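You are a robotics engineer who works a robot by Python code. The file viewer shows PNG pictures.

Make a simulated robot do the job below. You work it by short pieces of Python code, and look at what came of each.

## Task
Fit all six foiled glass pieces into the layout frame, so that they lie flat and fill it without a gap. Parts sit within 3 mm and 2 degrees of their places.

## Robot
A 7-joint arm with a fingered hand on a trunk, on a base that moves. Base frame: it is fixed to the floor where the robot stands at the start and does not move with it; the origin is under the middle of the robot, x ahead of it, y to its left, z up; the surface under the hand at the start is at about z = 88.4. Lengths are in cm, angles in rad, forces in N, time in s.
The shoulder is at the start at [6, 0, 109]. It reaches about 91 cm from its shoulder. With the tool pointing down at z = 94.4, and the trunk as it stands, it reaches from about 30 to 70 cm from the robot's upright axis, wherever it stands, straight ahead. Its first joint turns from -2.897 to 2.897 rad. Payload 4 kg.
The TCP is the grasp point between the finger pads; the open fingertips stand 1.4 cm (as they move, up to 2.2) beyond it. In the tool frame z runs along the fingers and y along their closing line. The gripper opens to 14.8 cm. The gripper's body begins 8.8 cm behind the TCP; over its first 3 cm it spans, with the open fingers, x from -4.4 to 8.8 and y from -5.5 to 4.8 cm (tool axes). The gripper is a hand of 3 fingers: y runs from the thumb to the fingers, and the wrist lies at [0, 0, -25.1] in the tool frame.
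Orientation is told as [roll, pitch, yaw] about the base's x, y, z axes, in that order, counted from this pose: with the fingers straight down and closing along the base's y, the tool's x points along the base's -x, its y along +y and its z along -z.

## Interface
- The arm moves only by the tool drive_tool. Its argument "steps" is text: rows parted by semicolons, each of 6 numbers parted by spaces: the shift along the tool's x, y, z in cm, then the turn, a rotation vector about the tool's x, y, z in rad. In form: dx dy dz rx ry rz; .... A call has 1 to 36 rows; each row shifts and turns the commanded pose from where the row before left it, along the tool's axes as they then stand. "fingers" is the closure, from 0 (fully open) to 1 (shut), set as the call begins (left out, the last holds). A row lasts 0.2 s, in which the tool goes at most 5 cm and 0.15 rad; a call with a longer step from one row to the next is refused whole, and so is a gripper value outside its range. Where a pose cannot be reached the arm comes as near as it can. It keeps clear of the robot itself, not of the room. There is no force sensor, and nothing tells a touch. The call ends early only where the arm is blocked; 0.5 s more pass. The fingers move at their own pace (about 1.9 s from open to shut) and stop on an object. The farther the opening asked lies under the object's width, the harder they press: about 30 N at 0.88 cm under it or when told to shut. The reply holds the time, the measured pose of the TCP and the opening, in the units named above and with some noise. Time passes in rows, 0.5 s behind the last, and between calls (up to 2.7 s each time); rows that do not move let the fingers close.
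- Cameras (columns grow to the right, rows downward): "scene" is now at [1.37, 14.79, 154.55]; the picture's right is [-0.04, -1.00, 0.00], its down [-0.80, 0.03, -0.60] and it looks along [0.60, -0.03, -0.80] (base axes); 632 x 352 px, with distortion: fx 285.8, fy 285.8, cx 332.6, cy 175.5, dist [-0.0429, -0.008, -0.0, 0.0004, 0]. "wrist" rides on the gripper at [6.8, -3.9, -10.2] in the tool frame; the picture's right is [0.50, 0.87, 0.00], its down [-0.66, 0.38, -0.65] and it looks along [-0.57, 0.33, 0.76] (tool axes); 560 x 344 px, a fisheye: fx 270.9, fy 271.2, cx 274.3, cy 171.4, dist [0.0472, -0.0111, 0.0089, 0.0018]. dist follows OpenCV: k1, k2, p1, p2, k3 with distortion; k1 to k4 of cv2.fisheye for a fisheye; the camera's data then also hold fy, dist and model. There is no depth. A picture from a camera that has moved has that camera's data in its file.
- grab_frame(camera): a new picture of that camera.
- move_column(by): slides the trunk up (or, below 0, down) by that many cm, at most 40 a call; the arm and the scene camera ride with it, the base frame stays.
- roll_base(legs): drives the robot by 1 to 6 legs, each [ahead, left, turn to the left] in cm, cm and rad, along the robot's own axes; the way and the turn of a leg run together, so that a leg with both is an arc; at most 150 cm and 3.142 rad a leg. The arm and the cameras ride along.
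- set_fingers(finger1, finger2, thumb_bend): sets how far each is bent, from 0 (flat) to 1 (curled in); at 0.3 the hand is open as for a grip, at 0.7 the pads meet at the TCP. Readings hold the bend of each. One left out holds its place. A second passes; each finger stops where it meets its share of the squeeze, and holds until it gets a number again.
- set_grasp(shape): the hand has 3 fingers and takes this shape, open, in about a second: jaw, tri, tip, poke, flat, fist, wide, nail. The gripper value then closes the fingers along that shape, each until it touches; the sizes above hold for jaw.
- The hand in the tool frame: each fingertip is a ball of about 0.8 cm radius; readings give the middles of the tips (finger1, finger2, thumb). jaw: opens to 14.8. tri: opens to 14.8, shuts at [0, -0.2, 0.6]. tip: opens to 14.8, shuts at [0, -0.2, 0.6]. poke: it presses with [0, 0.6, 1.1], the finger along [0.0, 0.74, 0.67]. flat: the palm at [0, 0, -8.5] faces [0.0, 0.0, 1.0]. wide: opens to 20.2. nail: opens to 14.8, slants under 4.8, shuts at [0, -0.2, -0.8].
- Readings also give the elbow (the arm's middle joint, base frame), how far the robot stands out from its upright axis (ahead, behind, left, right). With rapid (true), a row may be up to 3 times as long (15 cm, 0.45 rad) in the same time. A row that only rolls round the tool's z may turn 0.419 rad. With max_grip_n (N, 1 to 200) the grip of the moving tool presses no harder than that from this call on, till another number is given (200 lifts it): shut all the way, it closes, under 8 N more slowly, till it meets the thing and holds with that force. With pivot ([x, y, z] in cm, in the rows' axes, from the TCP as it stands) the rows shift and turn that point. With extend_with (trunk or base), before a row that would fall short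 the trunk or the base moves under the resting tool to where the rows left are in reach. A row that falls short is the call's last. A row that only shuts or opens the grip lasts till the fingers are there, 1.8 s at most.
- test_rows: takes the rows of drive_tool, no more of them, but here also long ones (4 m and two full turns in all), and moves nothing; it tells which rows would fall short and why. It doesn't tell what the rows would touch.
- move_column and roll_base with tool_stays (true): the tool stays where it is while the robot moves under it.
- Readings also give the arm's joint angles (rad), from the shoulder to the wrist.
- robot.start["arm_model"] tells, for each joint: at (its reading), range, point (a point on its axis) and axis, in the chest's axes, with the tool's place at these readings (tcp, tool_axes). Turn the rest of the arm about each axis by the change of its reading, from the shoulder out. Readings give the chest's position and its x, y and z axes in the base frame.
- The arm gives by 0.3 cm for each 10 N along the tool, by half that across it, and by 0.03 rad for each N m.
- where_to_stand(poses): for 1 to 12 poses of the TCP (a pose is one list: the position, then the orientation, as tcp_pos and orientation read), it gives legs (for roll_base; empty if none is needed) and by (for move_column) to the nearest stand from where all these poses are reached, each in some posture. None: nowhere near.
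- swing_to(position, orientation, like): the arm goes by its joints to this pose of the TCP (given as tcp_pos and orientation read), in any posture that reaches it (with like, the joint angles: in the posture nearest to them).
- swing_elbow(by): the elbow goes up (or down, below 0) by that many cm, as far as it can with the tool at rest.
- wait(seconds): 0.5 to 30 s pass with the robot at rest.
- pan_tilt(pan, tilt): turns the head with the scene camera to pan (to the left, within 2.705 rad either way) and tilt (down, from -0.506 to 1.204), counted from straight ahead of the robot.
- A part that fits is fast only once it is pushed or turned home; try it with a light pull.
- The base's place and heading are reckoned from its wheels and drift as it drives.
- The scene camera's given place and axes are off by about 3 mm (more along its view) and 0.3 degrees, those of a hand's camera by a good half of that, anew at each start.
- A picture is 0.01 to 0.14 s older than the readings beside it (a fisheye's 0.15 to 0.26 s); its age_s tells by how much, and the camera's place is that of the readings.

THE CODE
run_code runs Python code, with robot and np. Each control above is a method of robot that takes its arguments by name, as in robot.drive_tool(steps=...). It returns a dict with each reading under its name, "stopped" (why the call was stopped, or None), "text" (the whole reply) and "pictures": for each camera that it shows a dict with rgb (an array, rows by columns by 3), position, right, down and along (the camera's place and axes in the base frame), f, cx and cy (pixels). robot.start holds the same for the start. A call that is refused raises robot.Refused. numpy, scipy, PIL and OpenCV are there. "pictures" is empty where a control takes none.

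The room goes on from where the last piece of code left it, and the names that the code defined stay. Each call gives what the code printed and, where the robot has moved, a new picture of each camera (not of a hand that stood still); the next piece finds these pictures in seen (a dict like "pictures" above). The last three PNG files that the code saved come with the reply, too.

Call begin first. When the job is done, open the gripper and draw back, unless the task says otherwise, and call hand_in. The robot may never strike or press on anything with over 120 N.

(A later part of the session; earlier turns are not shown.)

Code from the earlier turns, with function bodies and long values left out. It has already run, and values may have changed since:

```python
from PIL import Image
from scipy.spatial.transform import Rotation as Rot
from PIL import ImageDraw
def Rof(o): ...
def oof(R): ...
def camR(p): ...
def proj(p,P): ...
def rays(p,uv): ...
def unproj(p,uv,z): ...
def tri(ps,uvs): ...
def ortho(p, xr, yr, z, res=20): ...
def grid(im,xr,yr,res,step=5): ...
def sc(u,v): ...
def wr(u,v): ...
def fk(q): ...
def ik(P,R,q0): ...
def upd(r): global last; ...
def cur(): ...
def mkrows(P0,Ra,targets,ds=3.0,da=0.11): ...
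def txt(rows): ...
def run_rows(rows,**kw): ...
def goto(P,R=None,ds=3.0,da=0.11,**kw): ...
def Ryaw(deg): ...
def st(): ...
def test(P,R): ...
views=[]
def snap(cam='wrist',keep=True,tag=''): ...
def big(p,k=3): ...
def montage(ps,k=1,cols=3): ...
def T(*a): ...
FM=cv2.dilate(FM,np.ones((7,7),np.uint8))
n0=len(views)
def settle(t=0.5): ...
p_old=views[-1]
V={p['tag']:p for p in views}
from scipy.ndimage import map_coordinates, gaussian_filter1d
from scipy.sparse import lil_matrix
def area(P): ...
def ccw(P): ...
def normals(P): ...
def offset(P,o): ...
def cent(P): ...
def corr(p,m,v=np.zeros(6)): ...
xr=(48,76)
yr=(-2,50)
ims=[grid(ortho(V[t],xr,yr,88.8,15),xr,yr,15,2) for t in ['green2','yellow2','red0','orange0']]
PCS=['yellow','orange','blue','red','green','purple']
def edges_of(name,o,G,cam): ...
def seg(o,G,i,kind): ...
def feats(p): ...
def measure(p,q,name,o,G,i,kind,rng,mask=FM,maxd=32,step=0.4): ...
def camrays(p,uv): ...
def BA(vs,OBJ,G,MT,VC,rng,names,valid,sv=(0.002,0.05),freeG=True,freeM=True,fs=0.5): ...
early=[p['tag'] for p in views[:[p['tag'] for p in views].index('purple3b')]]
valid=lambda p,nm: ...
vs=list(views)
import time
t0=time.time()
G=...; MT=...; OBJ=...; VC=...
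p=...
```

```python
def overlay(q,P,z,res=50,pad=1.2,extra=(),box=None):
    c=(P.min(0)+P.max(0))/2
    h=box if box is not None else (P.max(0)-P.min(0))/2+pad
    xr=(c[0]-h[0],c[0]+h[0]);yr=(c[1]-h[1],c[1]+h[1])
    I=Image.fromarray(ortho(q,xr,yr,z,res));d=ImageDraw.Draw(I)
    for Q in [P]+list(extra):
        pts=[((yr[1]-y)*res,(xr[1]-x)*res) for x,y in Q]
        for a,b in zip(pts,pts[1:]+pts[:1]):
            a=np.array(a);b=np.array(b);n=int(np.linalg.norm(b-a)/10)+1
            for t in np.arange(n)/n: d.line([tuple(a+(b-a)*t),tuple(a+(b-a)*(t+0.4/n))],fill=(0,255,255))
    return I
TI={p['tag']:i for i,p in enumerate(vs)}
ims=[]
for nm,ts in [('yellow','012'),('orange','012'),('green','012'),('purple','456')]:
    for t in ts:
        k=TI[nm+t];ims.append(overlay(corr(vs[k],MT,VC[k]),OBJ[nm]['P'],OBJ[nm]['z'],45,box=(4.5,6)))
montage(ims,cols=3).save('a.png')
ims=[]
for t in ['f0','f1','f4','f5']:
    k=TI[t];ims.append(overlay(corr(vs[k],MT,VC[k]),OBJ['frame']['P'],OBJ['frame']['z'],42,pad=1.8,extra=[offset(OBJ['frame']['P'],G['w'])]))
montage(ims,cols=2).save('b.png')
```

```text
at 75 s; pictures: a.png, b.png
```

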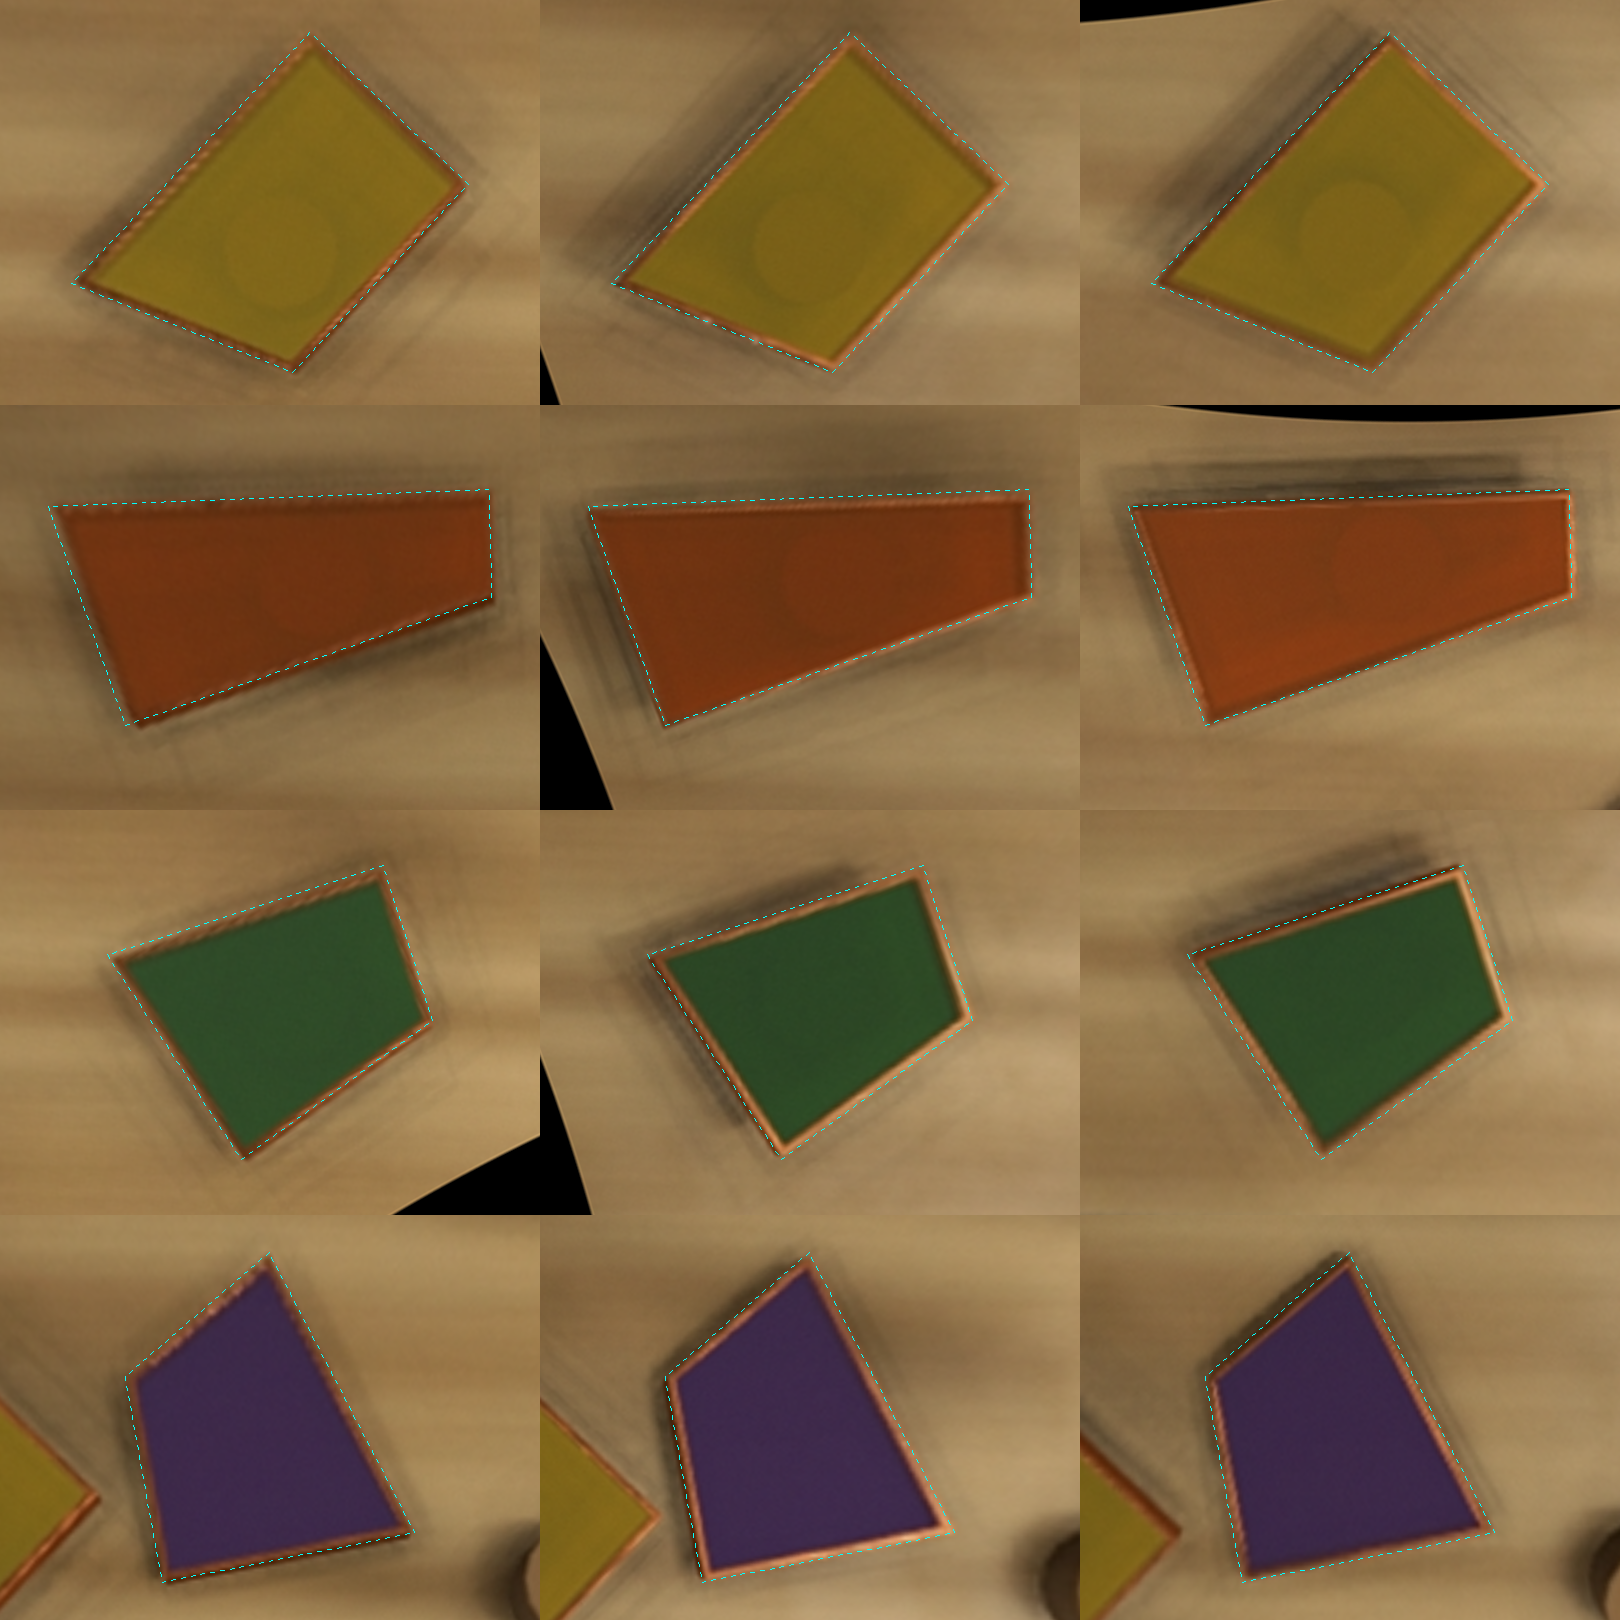

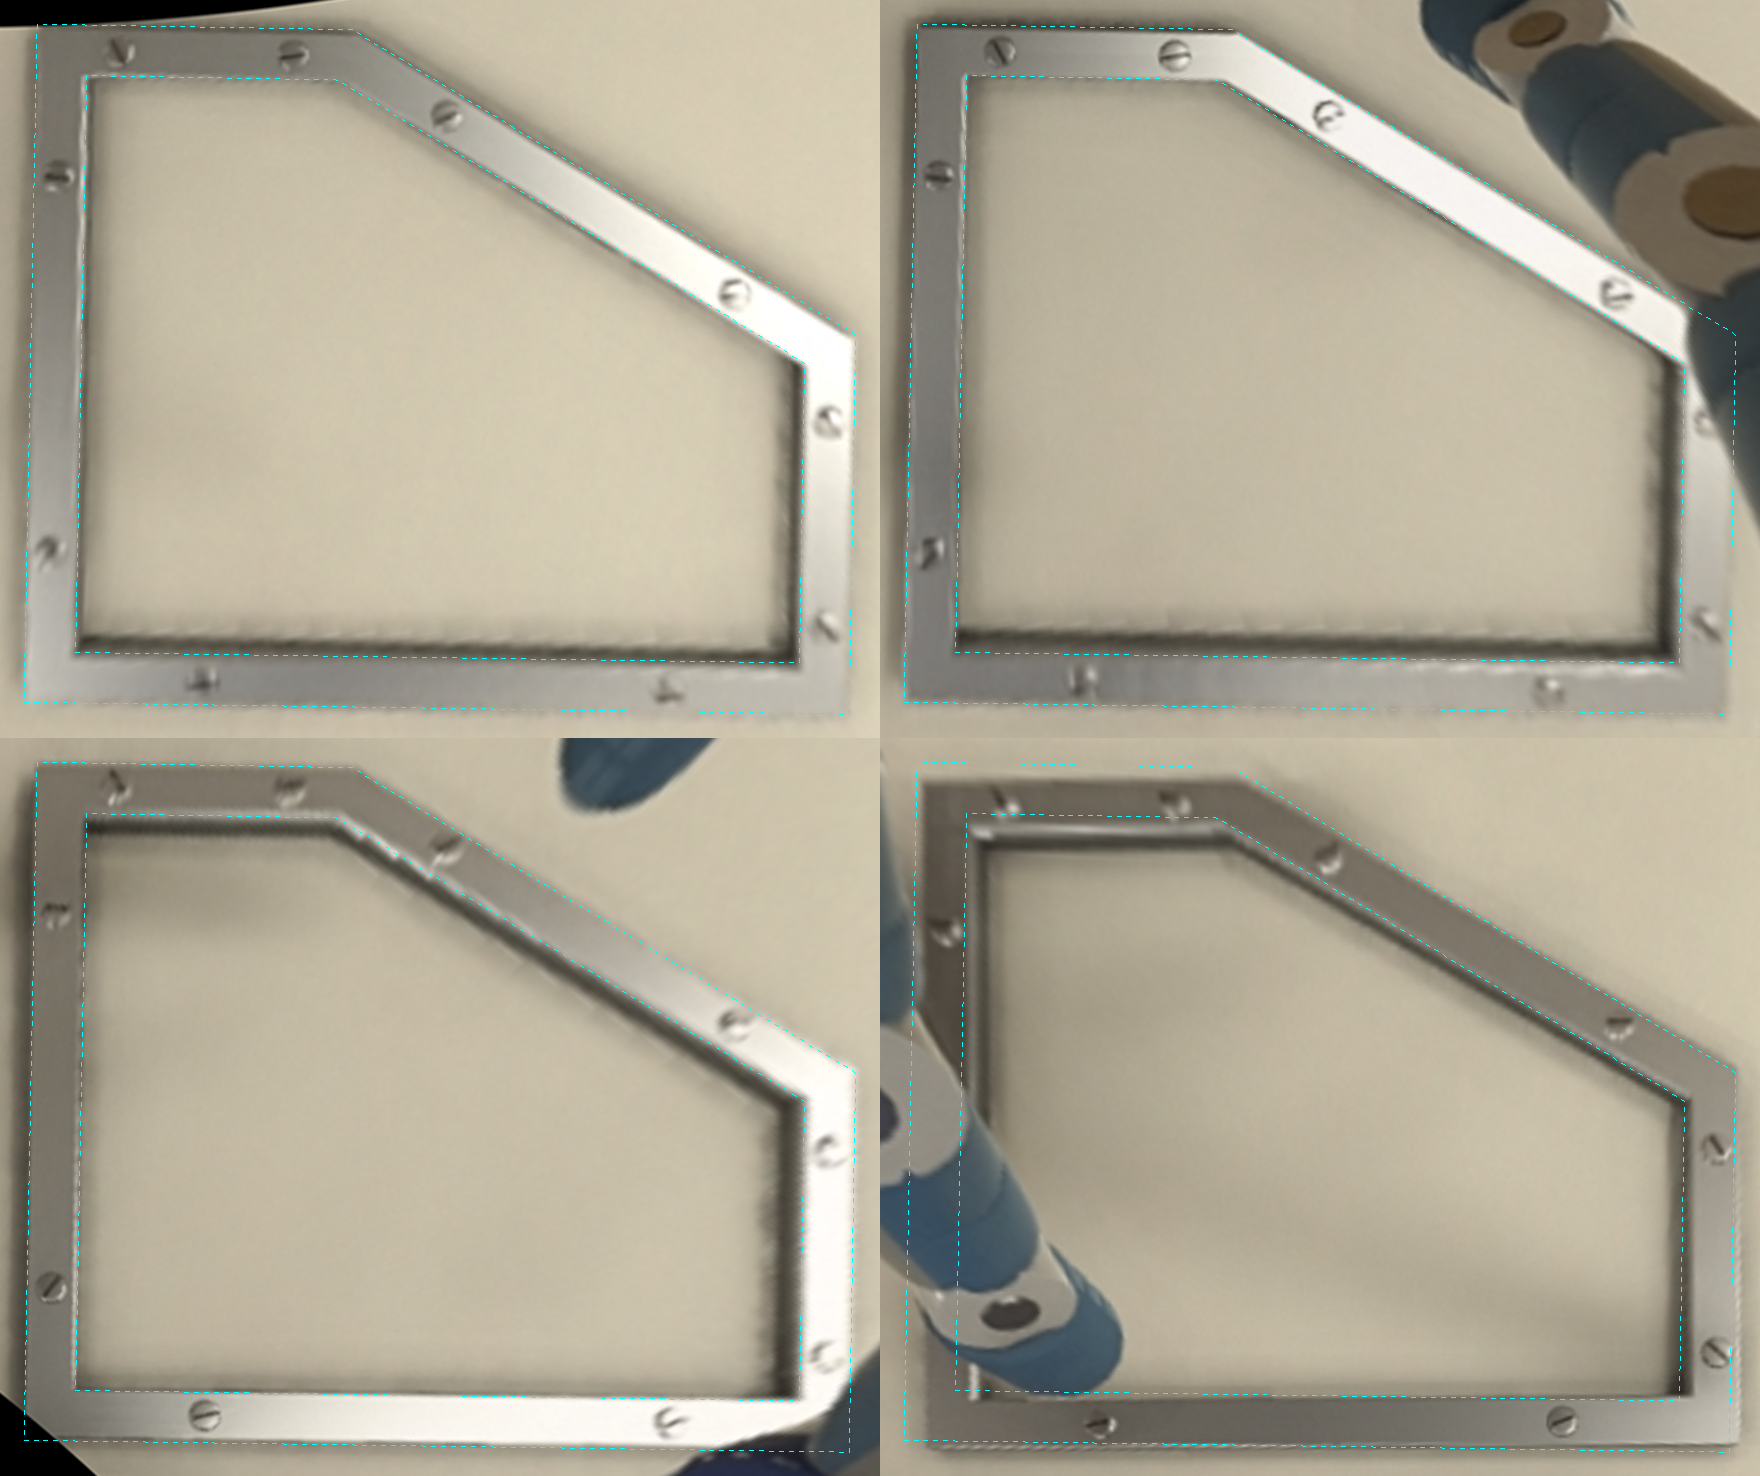

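```python
def sides(P): return np.linalg.norm(np.roll(P,-1,0)-P,axis=1)
def angles(P):
    a=np.roll(P,1,0)-P;b=np.roll(P,-1,0)-P
    return np.degrees(np.arccos((a*b).sum(1)/np.linalg.norm(a,axis=1)/np.linalg.norm(b,axis=1)))
for nm in PCS+['frame']:
    P=OBJ[nm]['P'];print(nm,'area %.1f'%area(P),'sides',sides(P).round(2),'angles',angles(P).round(1),'c',cent(P))
print(sum(area(OBJ[n]['P']) for n in PCS), sum(sides(OBJ[n]['P']).sum() for n in PCS))
```

```text
yellow area 32.8 sides [5.29 5.72 4.87 7.68] angles [ 68.4 111.1  90.7  89.8] c [57.985 37.622]
orange area 34.0 sides [8.63 2.39 9.81 5.16] angles [ 90.2 107.7  89.4  72.7] c [68.727 38.414]
blue area 46.6 sides [12.35  5.61 10.65  2.94] angles [101.9  63.4 105.1  89.7] c [68.499 22.606]
red area 28.6 sides [3.39 3.67 8.83 7.77] angles [ 90.2 149.3  72.6  48. ] c [67.669  8.426]
green area 25.9 sides [5.26 3.61 6.45 5.43] angles [ 87.3 108.2  89.9  74.7] c [56.494  8.846]
purple area 27.7 sides [4.23 4.64 5.73 7.02] angles [ 76.7 120.6  89.1  73.6] c [60.3   30.326]
frame area 199.3 sides [17.24  7.14 13.01  5.97 13.74] angles [ 89.7  90.2 120.3 149.8  90.1] c [37.968 24.447]
195.71698967578604 147.11854176022766
at 75 s; pictures: none, as the robot has not moved
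```

```python
P0,Ra=cur()
run_rows(mkrows(P0,Ra,[([55,20,102],Ryaw(-130)),([45,24,100],Ryaw(-30))])); st()
Z='0 0 0 0 0 0'
def fing(v,n=1,**kw): return upd(robot.drive_tool(steps='; '.join([Z]*n),fingers=v,**kw))
ims=[];TAB={}
for sh in ['tri','nail']:
    upd(robot.set_grasp(shape=sh)); TAB[sh]=[]
    for v in [0.4,0.5,0.6,0.65,0.7,0.75,0.8,0.9,1.0]:
        r=fing(v,2); print(sh,v,r['width'],r['bend'],r['fingertips']); TAB[sh].append((v,r['width'],r['fingertips']))
        if v in(0.6,0.75,0.9): ims.append(snap(keep=False))
montage(ims).save('a.png'); big(ims[4]).save('b.png')
```

```text
t 81.6 tcp [44.89, 23.95, 99.93] ori(deg) [  0.4   -0.29 -29.56] w 14.81 q [-0.869, 0.328, -0.972, 1.995, 0.332, 0.977, -1.323]
tri 0.4 9.0 [0.46, 0.46, 0.46] [[4.44, 2.58, 0.64], [-4.46, 2.64, 0.64], [-0.02, -5.3, 0.62]]
tri 0.5 7.24 [0.5, 0.5, 0.51] [[3.81, 2.23, 0.63], [-3.82, 2.21, 0.61], [0.02, -4.38, 0.59]]
tri 0.6 5.81 [0.54, 0.54, 0.54] [[3.2, 1.9, 0.64], [-3.16, 1.83, 0.6], [-0.03, -3.76, 0.57]]
tri 0.65 5.18 [0.57, 0.57, 0.56] [[2.93, 1.73, 0.55], [-2.85, 1.71, 0.47], [-0.01, -3.39, 0.61]]
tri 0.7 4.13 [0.62, 0.62, 0.59] [[2.02, 1.19, 0.45], [-2.02, 1.14, 0.4], [-0.06, -2.5, 0.38]]
tri 0.75 3.65 [0.61, 0.61, 0.6] [[2.17, 1.29, 0.62], [-2.23, 1.32, 0.57], [-0.02, -2.57, 0.48]]
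tri 0.8 2.96 [0.62, 0.62, 0.62] [[1.95, 1.1, 0.58], [-1.94, 1.15, 0.65], [0.06, -2.19, 0.6]]
tri 0.9 1.5 [0.68, 0.68, 0.66] [[1.13, 0.59, 0.54], [-1.08, 0.61, 0.48], [0.04, -1.41, 0.48]]
tri 1.0 0.0 [0.71, 0.71, 0.7] [[0.46, 0.46, 0.65], [-0.48, 0.41, 0.55], [0.03, -0.4, 0.64]]
nail 0.4 8.83 [0.46, 0.46, 0.46] [[4.49, 2.65, 0.59], [-4.51, 2.57, 0.59], [0.09, -5.21, 0.65]]
nail 0.5 7.29 [0.5, 0.5, 0.5] [[3.92, 2.28, 0.6], [-3.9, 2.31, 0.57], [0.01, -4.49, 0.6]]
nail 0.6 5.73 [0.56, 0.56, 0.47] [[3.19, 1.92, -0.22], [-3.18, 1.91, -0.15], [-0.12, -3.72, -0.09]]
nail 0.65 5.03 [0.6, 0.6, 0.49] [[2.87, 1.6, -0.5], [-2.96, 1.65, -0.55], [-0.02, -3.43, -0.62]]
nail 0.7 4.72 [0.62, 0.62, 0.5] [[2.61, 1.4, -0.88], [-2.59, 1.49, -0.92], [0.04, -2.99, -0.87]]
nail 0.75 3.62 [0.65, 0.65, 0.54] [[2.29, 1.32, -0.79], [-2.32, 1.32, -0.8], [0.01, -2.7, -0.76]]
nail 0.8 2.74 [0.69, 0.69, 0.55] [[1.86, 1.0, -0.92], [-1.82, 0.97, -0.85], [0.02, -2.16, -0.89]]
nail 0.9 1.39 [0.72, 0.72, 0.59] [[1.23, 0.65, -0.87], [-1.16, 0.68, -0.8], [-0.01, -1.55, -0.78]]
nail 1.0 0.01 [0.75, 0.75, 0.84] [[0.66, 0.25, -0.91], [-0.45, 0.44, -0.85], [0.01, -0.42, -0.99]]
at 106 s; pictures: scene, wrist, a.png, b.png
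```

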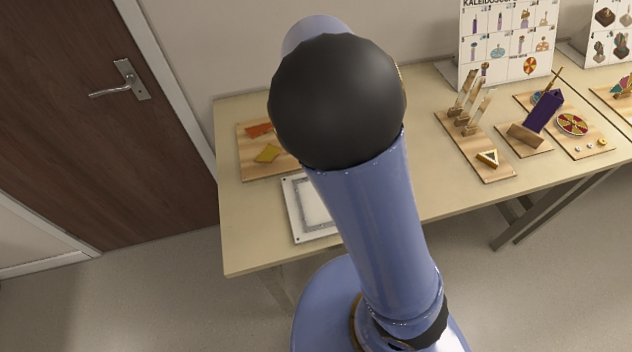

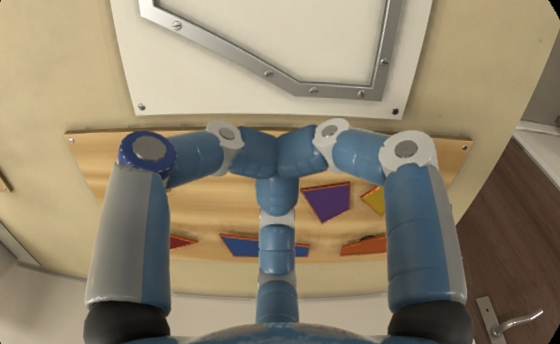

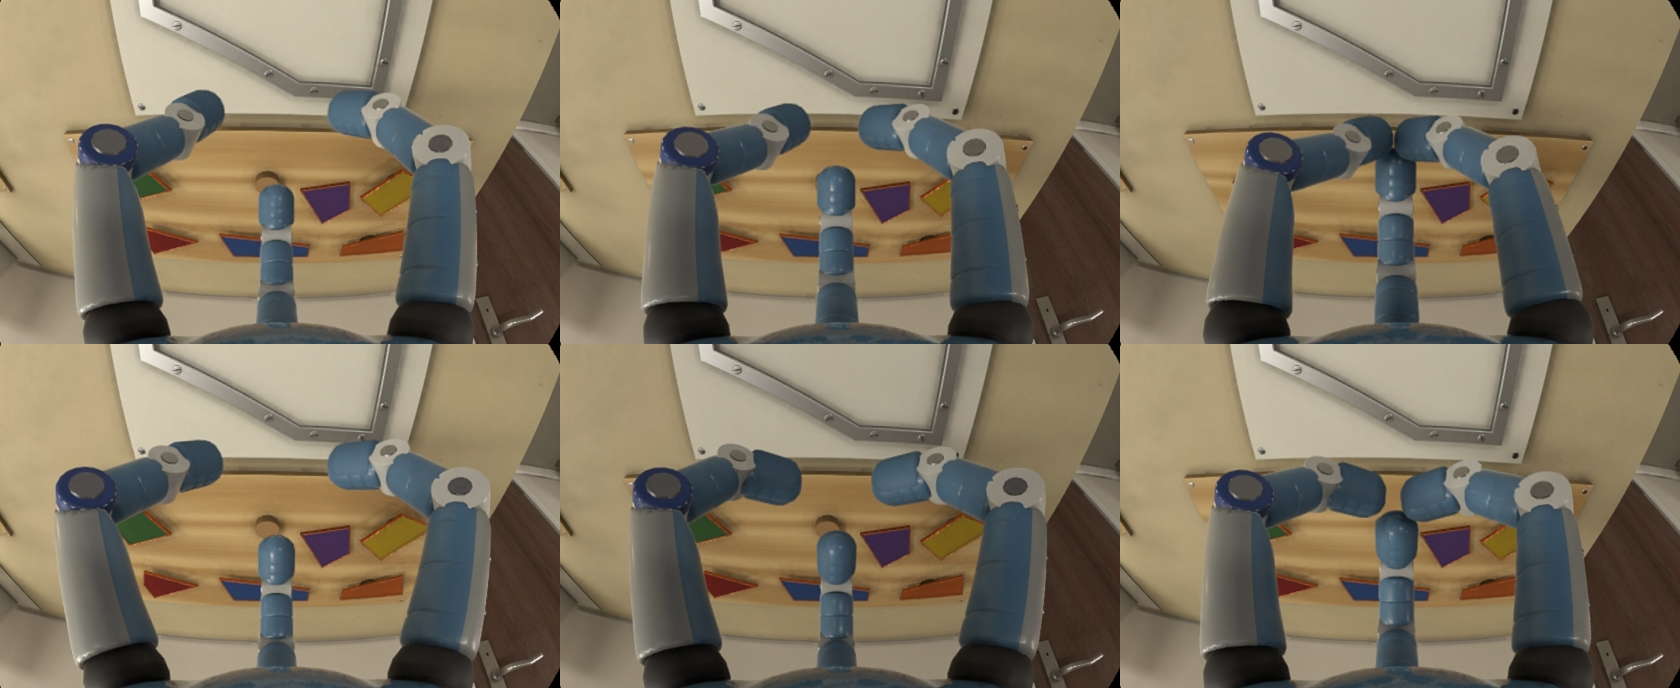

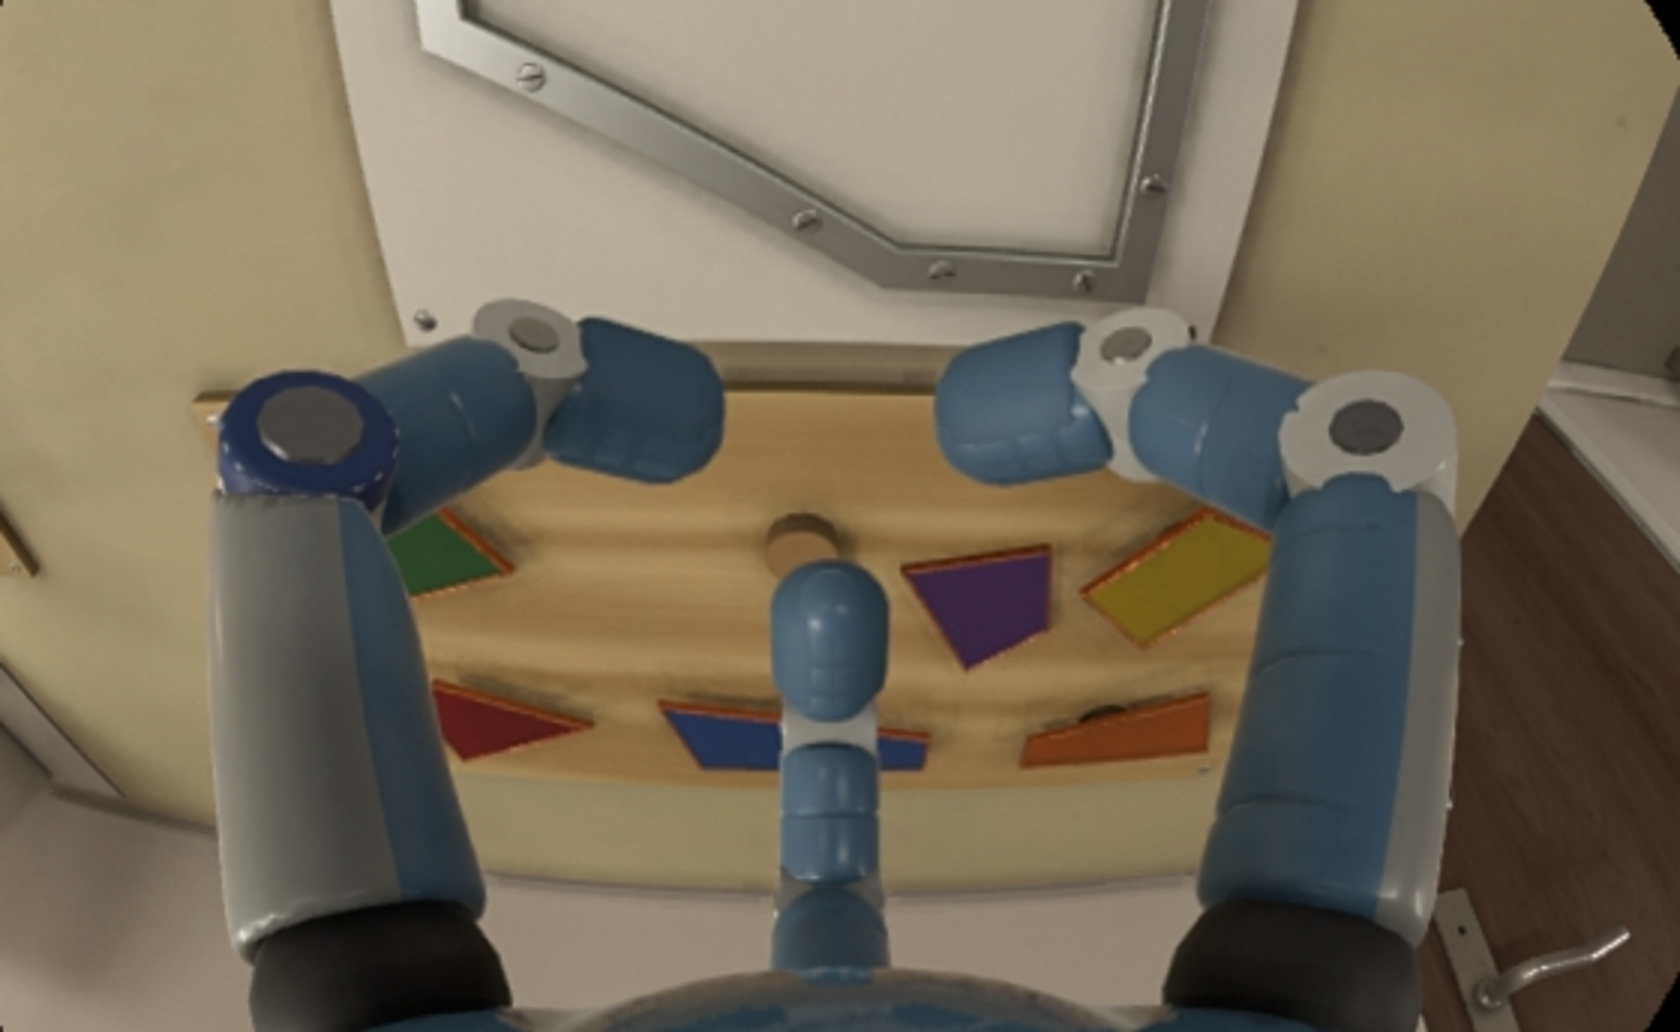

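```python
def toolcam(p):
    """camera in the tool frame, with the fitted mount correction"""
    Cn=np.array([[0.5,np.sqrt(3)/2,0],[-0.6559,0.3788,-0.6529],[-0.5657,0.3262,0.7574]])
    q=dict(p);q['right'],q['down'],q['along']=Cn;q['position']=CAMT.copy();return corr(q,MT)
CAMT=np.mean([Rof(p['ori']).T@(p['position']-p['tcp']) for p in views],0);print(CAMT,np.std([Rof(p['ori']).T@(p['position']-p['tcp']) for p in views],0))
print(np.mean([camR(p)@Rof(p['ori']) for p in views],0))
def ball(q,c,r,n=60):
    d=c-q['position'];D=np.linalg.norm(d);d/=D;a=np.cross(d,[0,0,1.]);a/=np.linalg.norm(a);b=np.cross(d,a)
    t=np.linspace(0,2*np.pi,n);al=np.arcsin(r/D)
    return proj(q,q['position']+np.cos(al)*d+np.sin(al)*(np.cos(t)[:,None]*a+np.sin(t)[:,None]*b))
out=[]
for p in [ims[0],ims[3],ims[4]]:
    q=toolcam(p);I=big(p,5);d=ImageDraw.Draw(I)
    for c in p['tips']:
        uv=(ball(q,c,0.8)+.5)*5-.5
        for u,v in uv: d.ellipse([u-1,v-1,u+1,v+1],fill=(255,0,0))
    out.append(I.crop((450,380,2350,1250)))
out[0].save('a.png');out[1].save('b.png');out[2].save('c.png')
```

```text
[  6.769  -3.914 -10.256] [0.094 0.099 0.072]
[[ 0.5    0.866 -0.   ]
 [-0.655  0.378 -0.654]
 [-0.566  0.327  0.757]]
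at 106 s; pictures: a.png, b.png, c.png
```

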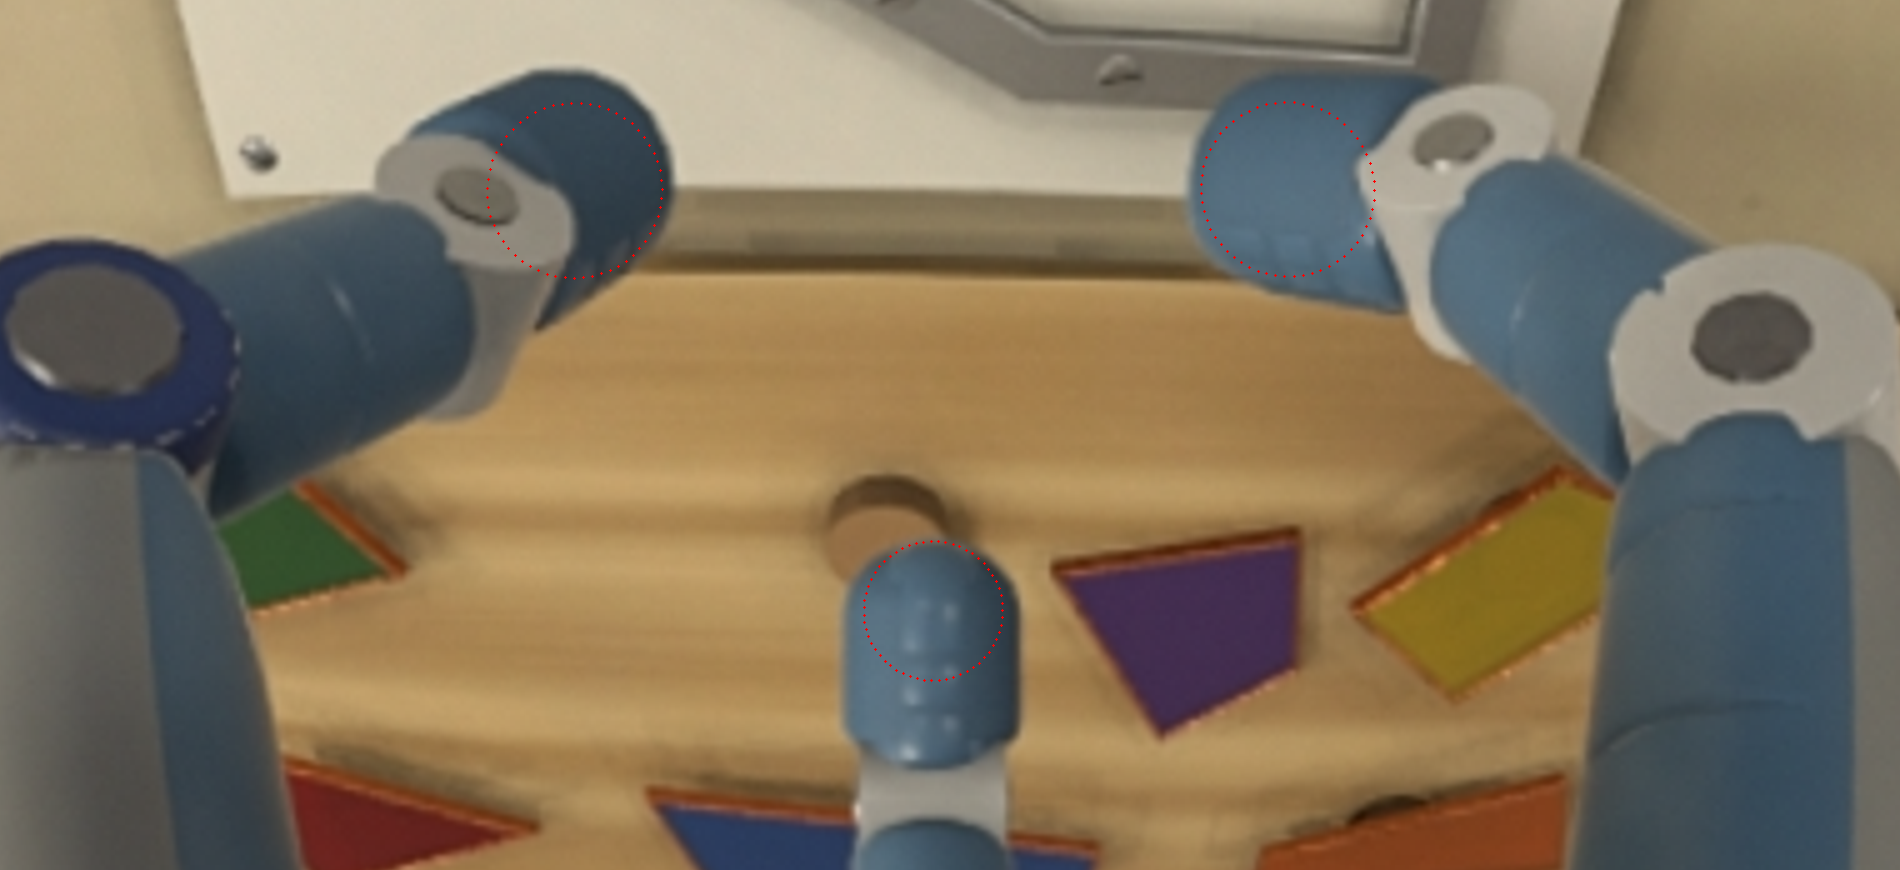

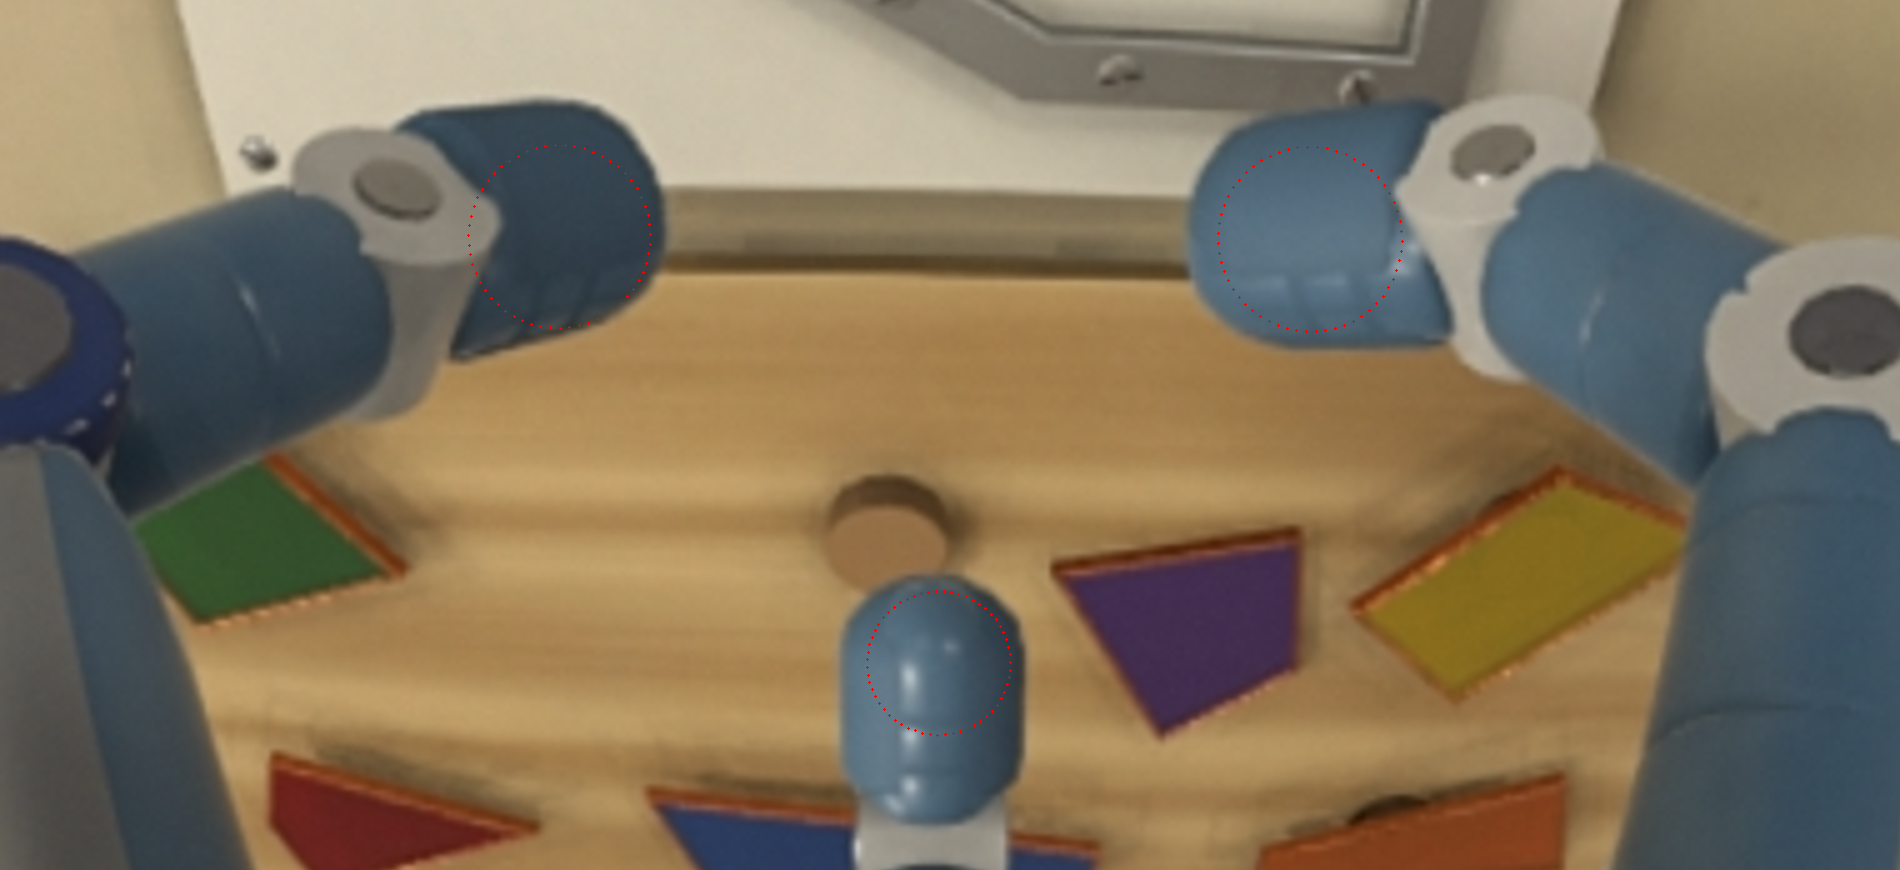

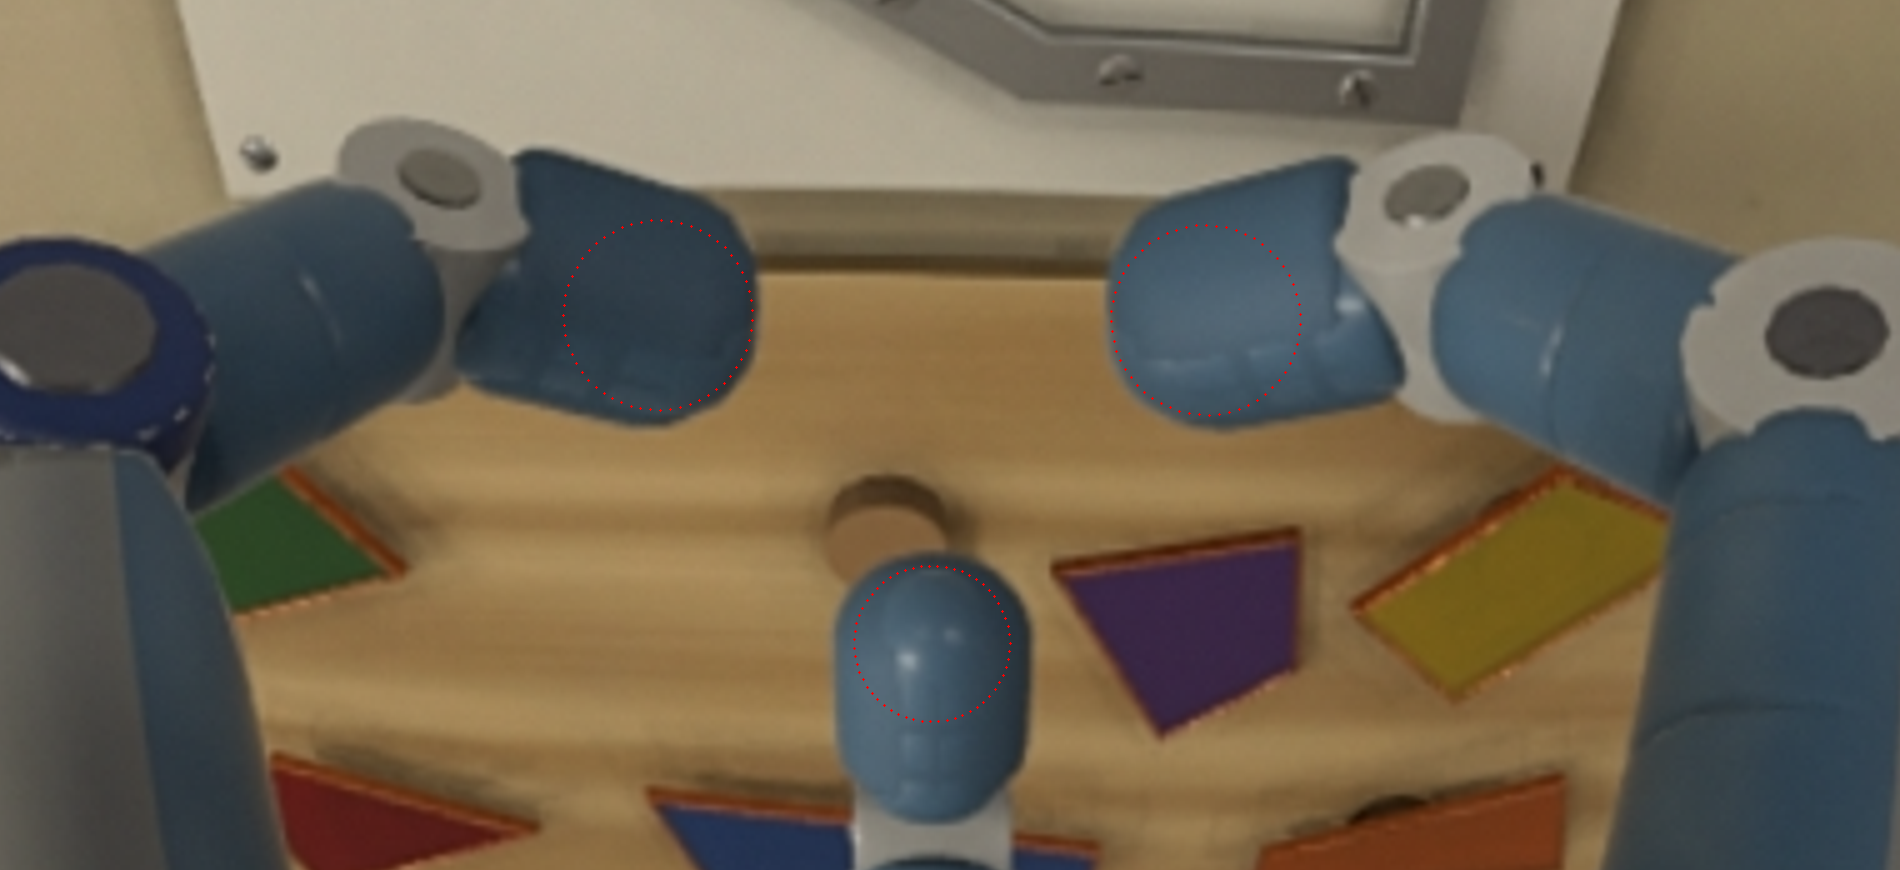

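```python
upd(robot.set_grasp(shape='tri')); fing(0.0,2)
n0=len(views)
for x,y,z,yaw,tag in [(36,24,95,-30,'g0'),(37,23,94,50,'g1'),(57,9,94,-10,'green3'),(66,9,94,-10,'red3'),(67,23,94,-30,'blue3'),(66,37,94,-10,'orange3'),(57,38,94,-30,'yellow3'),(60,30,94,-80,'purple7'),(39,28,96,-120,'g2'),(38,19,94,-120,'g3'),(40,24,96,-210,'g4'),(36,20,93.5,-210,'g5'),(42,29,93.5,-170,'g6')]:
    goto([x,y,z],Ryaw(yaw)); settle(0.7); snap(tag=tag)
st()
montage(views[n0:n0+12]).save('a.png')
V={p['tag']:p for p in views}
sett=views[[p['tag'] for p in views].index('purple3b'):]
print(np.mean([Rof(p['ori']).T@(p['position']-p['tcp']) for p in sett],0),np.std([Rof(p['ori']).T@(p['position']-p['tcp']) for p in sett],0))
print(np.degrees(np.std([Rot.from_matrix(camR(p)@Rof(p['ori'])@(camR(sett[0])@Rof(sett[0]['ori'])).T).as_rotvec() for p in sett],0)))
```

```text
t 140.1 tcp [42.0, 28.92, 93.31] ori(deg) [   0.     -0.23 -170.  ] w 14.67 q [-1.276, 0.96, -1.511, 2.149, 1.061, 1.213, 0.637]
[  6.785  -3.879 -10.248] [0.098 0.09  0.066]
[0.074 0.092 0.075]
at 140 s; pictures: scene, wrist, a.png
```

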